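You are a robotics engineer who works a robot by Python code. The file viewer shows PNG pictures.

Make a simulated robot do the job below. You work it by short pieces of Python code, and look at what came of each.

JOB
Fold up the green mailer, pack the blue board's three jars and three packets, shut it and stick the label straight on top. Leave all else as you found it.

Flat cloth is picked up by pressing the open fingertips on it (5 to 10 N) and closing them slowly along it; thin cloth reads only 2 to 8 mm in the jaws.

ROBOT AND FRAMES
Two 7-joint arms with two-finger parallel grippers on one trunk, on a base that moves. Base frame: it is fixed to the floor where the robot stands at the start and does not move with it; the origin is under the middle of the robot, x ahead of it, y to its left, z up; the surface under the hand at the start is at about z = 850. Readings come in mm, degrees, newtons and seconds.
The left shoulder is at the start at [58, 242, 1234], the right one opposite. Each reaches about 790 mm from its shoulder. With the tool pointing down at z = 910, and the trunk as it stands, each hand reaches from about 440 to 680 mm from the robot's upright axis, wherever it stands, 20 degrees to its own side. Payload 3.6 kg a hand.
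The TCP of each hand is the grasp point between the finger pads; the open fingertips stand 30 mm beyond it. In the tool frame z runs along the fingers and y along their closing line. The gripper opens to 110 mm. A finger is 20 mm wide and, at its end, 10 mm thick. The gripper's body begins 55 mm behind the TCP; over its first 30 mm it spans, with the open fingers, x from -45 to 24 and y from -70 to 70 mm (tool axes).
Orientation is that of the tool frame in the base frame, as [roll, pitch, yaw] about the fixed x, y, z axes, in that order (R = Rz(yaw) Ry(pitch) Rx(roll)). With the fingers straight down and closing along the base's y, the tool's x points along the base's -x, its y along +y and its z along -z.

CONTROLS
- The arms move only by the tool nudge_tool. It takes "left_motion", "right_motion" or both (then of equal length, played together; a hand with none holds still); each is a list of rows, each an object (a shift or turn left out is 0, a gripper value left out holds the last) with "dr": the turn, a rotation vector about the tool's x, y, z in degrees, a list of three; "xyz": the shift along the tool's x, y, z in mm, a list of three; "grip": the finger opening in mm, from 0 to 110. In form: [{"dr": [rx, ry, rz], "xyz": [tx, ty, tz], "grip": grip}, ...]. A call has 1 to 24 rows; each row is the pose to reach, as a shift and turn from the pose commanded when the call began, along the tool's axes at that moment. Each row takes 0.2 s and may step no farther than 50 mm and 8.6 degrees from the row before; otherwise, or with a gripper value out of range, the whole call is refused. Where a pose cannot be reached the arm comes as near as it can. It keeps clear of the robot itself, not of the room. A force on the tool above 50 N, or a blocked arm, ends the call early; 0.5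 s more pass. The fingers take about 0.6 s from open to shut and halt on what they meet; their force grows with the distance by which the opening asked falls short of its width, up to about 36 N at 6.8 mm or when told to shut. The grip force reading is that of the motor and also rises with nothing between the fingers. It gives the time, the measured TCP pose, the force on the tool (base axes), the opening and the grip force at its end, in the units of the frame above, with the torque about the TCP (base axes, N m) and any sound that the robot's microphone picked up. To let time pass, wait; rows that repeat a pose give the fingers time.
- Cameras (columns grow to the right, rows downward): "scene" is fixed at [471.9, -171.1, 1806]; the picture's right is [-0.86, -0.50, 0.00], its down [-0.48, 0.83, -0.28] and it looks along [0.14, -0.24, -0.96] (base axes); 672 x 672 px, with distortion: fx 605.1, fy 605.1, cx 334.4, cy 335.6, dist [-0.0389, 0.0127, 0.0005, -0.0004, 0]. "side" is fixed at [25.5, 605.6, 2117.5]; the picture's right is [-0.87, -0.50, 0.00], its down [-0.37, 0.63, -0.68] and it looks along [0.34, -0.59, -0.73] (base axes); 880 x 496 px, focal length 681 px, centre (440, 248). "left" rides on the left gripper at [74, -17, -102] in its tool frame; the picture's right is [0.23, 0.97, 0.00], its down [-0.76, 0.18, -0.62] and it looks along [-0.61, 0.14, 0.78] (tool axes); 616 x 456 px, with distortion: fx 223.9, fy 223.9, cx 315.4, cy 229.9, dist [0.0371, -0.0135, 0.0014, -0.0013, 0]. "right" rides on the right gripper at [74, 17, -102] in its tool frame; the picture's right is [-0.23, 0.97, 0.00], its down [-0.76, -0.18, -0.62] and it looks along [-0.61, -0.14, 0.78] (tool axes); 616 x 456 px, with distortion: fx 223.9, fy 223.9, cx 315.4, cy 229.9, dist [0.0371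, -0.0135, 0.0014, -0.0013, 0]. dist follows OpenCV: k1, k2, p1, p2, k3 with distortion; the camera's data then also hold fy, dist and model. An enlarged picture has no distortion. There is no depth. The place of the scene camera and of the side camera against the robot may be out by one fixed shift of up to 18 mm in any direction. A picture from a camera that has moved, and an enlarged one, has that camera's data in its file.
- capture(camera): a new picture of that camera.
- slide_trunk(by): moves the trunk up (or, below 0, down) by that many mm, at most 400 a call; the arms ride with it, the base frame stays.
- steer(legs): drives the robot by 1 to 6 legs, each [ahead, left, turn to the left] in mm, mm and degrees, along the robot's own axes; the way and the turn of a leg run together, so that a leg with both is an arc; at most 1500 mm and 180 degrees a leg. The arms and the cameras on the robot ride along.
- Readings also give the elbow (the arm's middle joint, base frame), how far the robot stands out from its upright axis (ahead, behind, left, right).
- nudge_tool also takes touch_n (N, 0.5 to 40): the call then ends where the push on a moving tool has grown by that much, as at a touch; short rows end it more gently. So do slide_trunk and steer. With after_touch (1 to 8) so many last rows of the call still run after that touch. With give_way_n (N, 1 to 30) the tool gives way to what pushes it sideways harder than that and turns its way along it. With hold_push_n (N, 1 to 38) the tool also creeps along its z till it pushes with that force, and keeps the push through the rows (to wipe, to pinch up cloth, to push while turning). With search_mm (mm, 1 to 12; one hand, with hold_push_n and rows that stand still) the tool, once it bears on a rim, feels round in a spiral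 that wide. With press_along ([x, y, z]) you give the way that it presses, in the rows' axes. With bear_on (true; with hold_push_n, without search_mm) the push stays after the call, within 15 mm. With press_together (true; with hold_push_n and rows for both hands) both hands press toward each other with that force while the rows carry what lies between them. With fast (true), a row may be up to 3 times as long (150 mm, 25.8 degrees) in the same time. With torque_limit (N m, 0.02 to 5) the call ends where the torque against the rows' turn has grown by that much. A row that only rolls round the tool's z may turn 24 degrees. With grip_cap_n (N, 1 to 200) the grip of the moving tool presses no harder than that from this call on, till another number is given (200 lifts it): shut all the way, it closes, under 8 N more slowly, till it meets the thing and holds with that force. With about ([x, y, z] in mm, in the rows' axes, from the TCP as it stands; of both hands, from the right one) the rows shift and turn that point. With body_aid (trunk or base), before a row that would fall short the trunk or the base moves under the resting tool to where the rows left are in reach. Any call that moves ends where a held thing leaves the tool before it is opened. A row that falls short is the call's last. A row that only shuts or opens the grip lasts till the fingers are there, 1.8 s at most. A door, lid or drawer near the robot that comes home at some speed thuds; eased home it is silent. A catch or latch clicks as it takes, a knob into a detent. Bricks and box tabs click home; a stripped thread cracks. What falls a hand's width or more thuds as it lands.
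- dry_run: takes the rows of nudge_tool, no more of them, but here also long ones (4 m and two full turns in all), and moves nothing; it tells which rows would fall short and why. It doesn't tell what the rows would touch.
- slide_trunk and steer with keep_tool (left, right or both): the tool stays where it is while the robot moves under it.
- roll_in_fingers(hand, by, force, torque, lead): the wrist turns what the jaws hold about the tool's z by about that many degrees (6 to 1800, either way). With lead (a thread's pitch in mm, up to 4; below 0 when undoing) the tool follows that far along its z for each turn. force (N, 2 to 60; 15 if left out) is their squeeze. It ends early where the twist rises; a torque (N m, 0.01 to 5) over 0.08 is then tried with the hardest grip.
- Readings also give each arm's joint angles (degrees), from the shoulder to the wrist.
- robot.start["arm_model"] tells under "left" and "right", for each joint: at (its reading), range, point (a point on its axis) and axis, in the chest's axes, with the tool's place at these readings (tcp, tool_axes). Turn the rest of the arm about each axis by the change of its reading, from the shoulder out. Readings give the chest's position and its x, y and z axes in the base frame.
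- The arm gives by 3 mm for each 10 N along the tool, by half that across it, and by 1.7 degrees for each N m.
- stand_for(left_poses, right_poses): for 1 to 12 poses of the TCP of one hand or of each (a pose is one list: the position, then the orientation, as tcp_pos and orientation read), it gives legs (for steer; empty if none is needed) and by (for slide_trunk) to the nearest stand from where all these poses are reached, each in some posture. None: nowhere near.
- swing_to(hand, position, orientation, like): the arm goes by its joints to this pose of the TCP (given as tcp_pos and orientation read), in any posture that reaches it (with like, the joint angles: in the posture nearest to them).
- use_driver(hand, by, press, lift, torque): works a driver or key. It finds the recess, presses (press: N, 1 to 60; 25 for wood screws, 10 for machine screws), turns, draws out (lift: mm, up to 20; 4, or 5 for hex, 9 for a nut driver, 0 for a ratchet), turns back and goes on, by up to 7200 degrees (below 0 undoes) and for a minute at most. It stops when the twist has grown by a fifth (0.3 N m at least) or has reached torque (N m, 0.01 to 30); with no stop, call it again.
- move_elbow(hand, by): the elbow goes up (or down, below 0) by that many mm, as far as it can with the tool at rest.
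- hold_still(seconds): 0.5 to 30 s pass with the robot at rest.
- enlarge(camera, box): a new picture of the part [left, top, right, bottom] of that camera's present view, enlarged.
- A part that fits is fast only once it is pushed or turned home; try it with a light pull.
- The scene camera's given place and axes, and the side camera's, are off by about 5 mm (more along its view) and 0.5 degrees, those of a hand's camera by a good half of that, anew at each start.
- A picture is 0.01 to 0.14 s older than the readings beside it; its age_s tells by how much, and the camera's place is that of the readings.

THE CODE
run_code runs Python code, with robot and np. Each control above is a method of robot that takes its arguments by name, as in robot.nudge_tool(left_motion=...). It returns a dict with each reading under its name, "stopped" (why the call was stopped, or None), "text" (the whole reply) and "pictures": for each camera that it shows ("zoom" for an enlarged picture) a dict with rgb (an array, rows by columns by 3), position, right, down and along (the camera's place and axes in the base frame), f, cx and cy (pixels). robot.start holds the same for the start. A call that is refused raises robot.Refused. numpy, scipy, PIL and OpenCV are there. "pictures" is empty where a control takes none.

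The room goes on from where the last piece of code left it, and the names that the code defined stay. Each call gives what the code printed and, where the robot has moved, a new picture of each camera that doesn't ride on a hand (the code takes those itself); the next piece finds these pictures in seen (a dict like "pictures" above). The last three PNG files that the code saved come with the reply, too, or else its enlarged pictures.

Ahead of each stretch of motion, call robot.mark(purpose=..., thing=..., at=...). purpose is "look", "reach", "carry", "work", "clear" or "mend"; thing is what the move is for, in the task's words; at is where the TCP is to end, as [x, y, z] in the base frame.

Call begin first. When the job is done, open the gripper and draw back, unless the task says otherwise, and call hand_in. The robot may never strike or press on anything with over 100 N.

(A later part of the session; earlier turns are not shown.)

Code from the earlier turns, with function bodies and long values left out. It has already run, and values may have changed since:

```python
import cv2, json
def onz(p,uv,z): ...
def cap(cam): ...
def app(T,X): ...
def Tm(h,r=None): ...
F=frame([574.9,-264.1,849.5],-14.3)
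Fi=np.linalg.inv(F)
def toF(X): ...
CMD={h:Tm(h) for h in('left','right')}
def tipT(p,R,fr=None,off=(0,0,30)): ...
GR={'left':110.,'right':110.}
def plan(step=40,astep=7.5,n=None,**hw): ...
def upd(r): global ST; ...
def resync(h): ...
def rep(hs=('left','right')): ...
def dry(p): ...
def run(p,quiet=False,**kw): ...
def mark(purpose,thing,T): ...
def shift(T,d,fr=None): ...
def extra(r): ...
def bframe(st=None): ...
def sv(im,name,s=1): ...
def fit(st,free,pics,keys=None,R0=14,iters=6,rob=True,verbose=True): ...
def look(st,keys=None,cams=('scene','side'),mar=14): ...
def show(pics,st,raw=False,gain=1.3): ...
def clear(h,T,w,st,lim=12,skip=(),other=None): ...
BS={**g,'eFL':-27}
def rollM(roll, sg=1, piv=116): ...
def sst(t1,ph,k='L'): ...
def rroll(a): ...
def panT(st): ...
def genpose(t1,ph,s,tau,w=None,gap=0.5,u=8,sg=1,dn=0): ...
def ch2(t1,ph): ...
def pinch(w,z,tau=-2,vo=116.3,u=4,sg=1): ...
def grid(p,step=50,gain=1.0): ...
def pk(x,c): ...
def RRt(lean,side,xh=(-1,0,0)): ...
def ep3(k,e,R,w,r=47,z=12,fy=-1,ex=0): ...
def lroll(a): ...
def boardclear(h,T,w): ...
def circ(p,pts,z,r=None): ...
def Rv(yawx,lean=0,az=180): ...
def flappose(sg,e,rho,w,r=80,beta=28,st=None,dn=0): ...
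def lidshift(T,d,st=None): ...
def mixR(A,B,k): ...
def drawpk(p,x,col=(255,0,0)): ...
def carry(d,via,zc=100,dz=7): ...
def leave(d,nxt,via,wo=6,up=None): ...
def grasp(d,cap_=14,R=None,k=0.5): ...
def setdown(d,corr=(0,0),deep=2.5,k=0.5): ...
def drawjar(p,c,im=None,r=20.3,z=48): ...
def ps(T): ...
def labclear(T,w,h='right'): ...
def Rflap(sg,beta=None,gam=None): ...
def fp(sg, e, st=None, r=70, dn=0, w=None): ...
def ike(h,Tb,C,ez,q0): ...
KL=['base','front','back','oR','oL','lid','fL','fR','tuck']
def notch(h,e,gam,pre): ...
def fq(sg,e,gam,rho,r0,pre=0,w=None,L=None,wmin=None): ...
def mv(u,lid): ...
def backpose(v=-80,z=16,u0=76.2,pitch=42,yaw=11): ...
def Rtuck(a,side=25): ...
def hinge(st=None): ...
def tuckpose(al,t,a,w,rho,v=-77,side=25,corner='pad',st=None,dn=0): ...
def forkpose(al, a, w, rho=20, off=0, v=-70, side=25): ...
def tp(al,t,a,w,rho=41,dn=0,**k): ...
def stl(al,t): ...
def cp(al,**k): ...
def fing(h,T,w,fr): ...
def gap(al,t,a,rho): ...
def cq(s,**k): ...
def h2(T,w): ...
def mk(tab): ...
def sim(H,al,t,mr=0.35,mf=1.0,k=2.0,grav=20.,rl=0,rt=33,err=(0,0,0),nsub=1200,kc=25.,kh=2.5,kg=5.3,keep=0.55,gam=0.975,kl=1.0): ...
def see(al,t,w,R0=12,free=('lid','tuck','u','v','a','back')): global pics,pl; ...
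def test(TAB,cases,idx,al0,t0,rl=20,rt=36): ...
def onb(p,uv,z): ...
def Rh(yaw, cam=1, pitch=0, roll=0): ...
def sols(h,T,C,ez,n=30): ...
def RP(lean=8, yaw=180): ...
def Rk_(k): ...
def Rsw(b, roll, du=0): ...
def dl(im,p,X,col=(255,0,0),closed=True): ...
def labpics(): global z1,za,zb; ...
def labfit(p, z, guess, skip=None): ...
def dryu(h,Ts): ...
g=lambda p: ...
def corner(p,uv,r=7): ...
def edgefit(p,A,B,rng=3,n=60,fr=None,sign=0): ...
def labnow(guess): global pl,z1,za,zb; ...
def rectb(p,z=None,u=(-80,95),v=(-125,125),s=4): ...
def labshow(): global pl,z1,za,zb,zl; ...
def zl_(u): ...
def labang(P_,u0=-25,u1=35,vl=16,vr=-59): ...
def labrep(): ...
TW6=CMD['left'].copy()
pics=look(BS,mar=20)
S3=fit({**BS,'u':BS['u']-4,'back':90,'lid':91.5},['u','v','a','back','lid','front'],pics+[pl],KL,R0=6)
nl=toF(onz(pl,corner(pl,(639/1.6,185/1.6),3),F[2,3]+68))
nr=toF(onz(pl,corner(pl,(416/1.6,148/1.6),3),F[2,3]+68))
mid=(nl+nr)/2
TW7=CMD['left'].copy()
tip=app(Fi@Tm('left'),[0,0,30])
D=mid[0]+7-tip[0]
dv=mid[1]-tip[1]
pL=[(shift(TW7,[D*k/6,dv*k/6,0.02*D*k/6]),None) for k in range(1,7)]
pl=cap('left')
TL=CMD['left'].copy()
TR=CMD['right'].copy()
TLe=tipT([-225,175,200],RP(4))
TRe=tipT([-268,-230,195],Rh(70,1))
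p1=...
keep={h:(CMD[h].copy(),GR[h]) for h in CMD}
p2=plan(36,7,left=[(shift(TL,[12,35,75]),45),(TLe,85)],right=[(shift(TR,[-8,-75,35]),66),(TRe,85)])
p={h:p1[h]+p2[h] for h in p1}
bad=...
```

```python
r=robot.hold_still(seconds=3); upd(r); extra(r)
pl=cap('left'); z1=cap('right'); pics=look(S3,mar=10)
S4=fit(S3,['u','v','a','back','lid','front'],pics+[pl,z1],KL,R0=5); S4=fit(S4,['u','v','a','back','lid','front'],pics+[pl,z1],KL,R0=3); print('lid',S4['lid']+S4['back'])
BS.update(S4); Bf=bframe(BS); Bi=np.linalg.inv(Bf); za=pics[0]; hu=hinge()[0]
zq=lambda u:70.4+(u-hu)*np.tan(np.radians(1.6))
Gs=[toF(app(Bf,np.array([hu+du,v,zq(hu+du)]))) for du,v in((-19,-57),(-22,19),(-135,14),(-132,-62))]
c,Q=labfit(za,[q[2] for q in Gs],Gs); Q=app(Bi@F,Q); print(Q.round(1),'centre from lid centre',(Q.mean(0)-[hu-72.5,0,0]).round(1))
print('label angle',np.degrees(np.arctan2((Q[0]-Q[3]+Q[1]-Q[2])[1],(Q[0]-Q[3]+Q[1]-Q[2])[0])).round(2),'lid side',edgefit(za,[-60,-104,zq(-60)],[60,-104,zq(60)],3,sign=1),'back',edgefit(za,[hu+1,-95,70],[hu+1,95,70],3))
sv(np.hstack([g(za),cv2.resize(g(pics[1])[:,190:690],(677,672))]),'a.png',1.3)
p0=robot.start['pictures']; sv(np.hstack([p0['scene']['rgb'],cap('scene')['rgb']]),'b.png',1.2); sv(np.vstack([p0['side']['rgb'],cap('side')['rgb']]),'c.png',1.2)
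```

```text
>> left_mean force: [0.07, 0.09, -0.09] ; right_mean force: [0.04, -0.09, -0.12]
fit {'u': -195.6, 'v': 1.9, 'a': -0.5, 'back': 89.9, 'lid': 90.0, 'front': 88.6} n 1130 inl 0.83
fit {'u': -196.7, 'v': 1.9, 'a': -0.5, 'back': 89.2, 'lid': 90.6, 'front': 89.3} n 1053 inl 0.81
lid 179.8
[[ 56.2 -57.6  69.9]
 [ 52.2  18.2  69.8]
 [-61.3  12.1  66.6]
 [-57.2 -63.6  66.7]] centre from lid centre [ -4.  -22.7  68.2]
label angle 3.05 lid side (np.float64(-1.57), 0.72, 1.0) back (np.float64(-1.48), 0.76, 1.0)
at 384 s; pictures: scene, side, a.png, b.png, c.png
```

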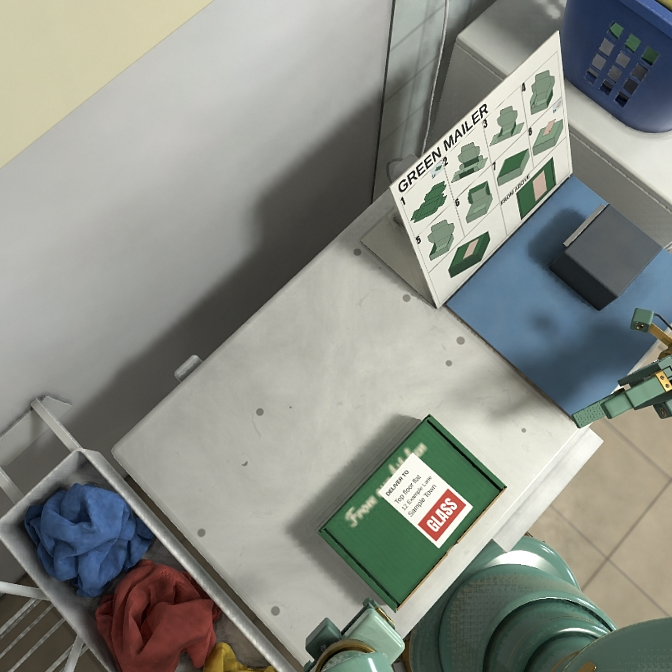

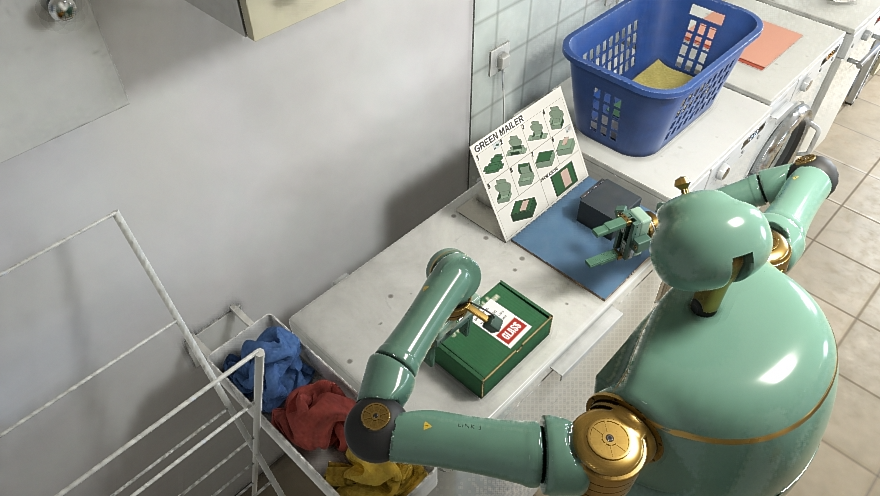

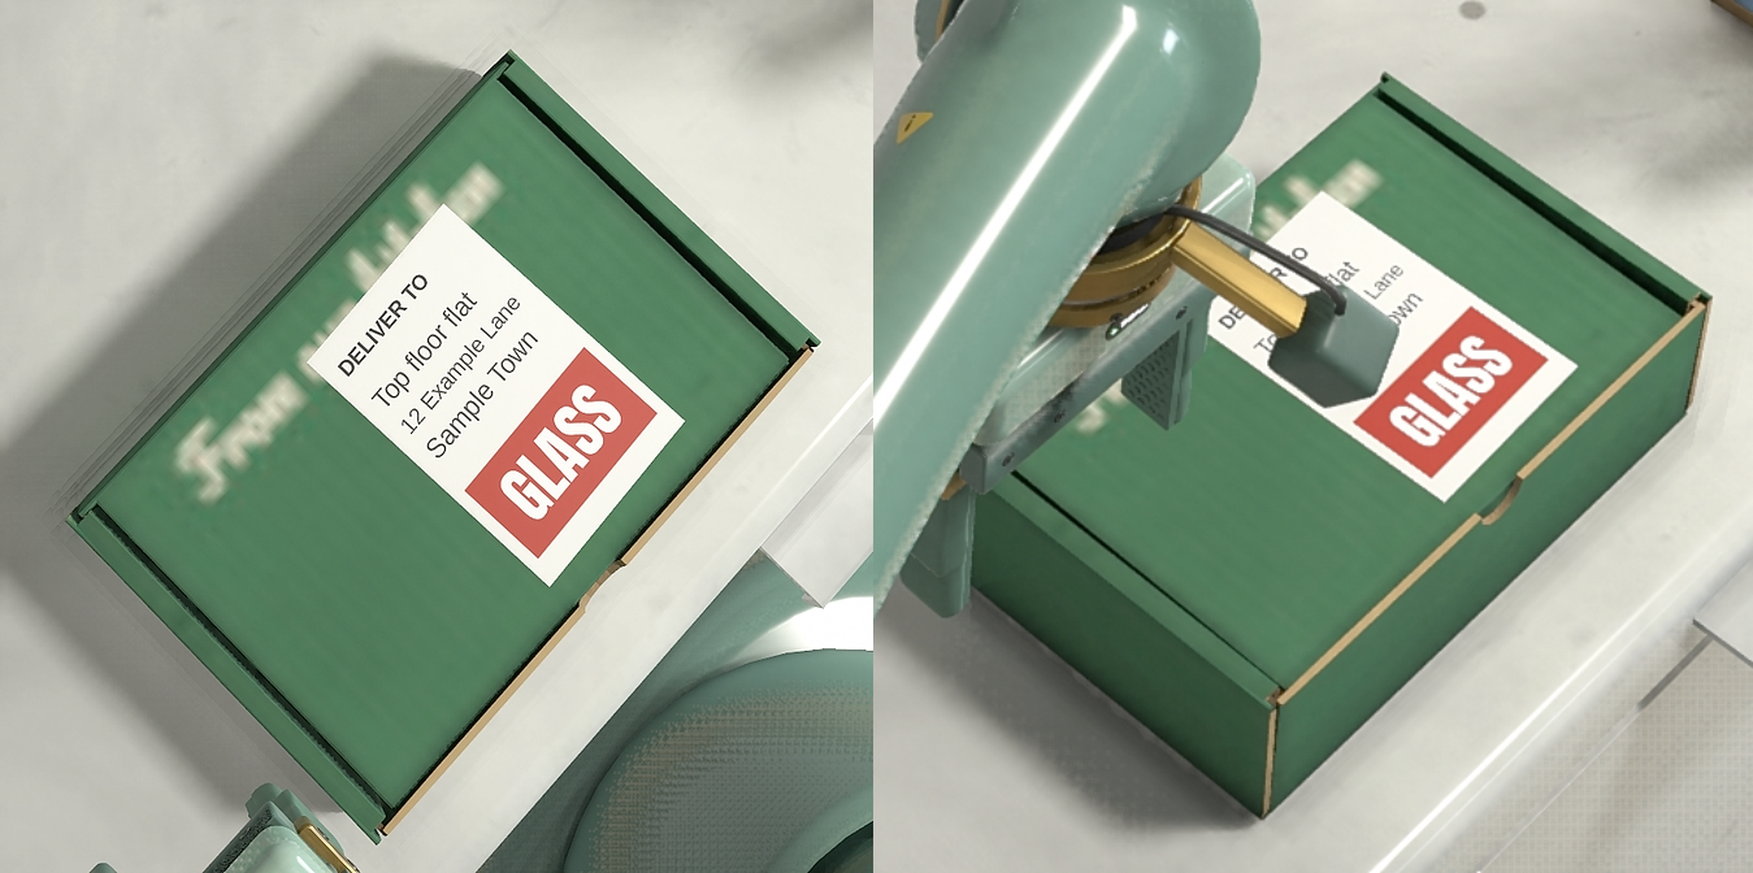

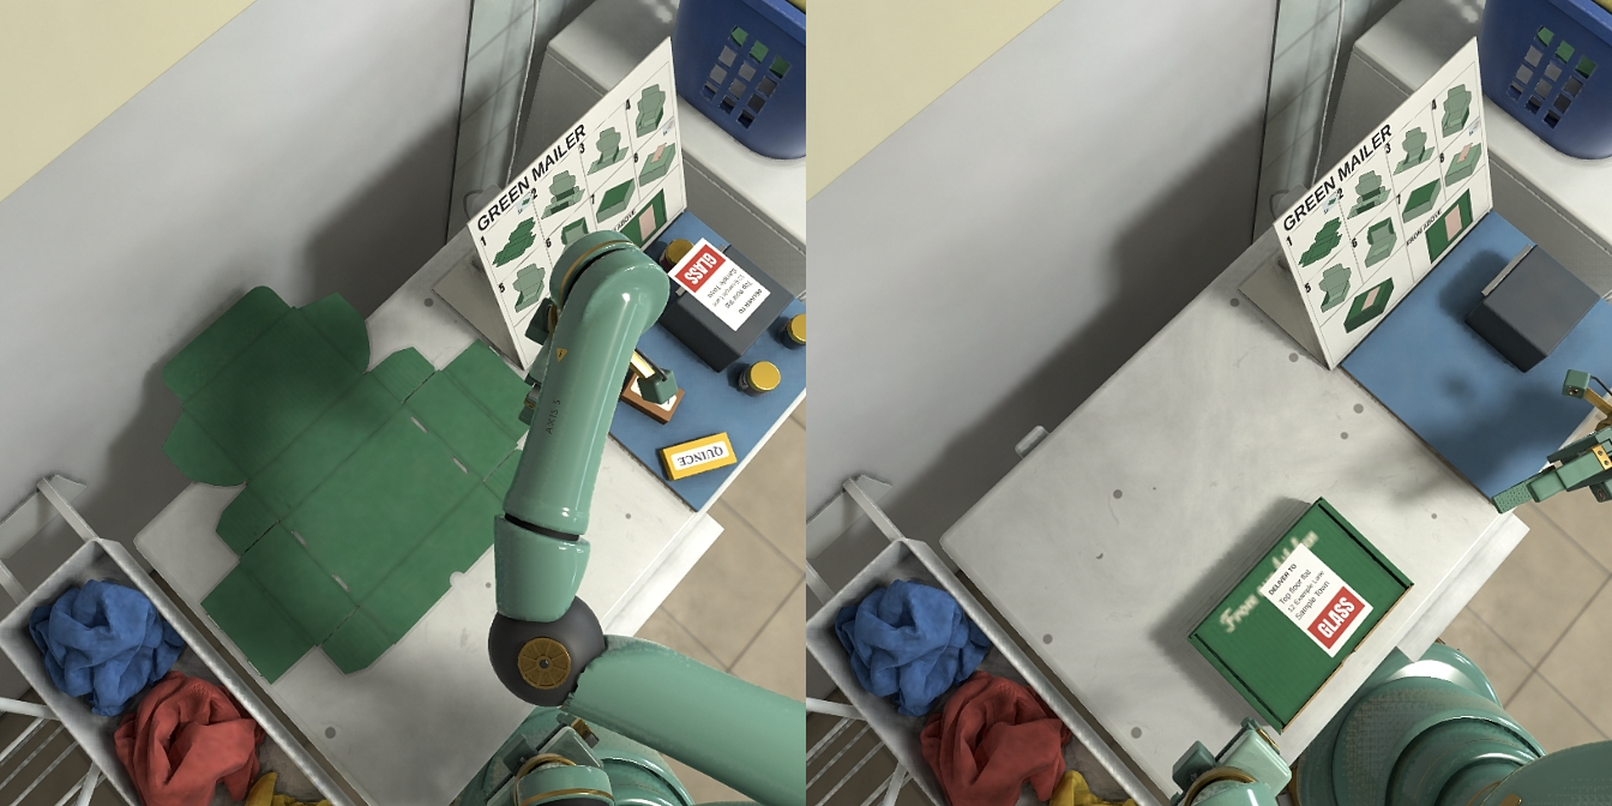

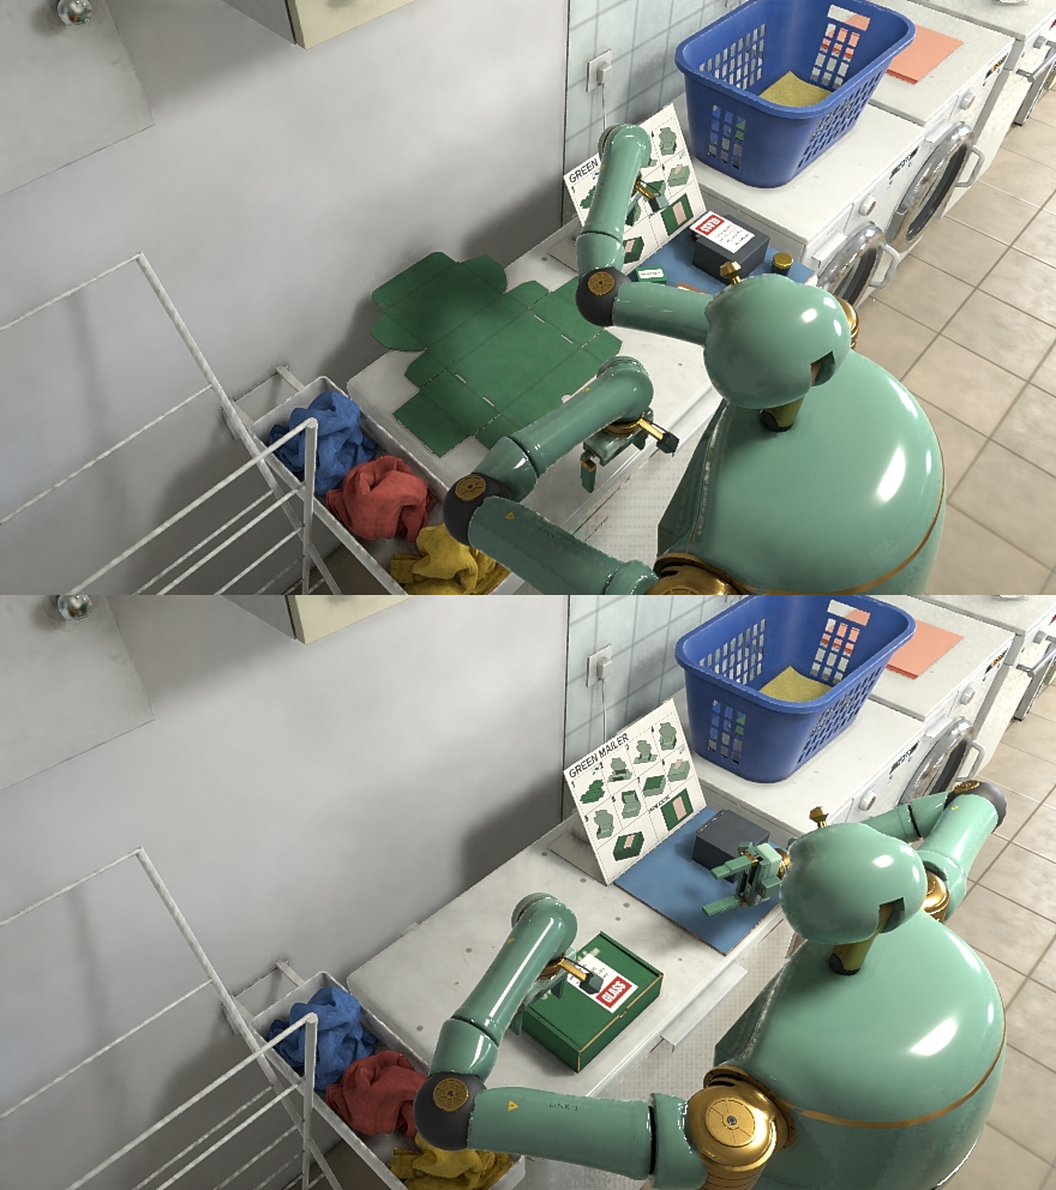

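Request:
hand_in()

```text
Handed in.
```

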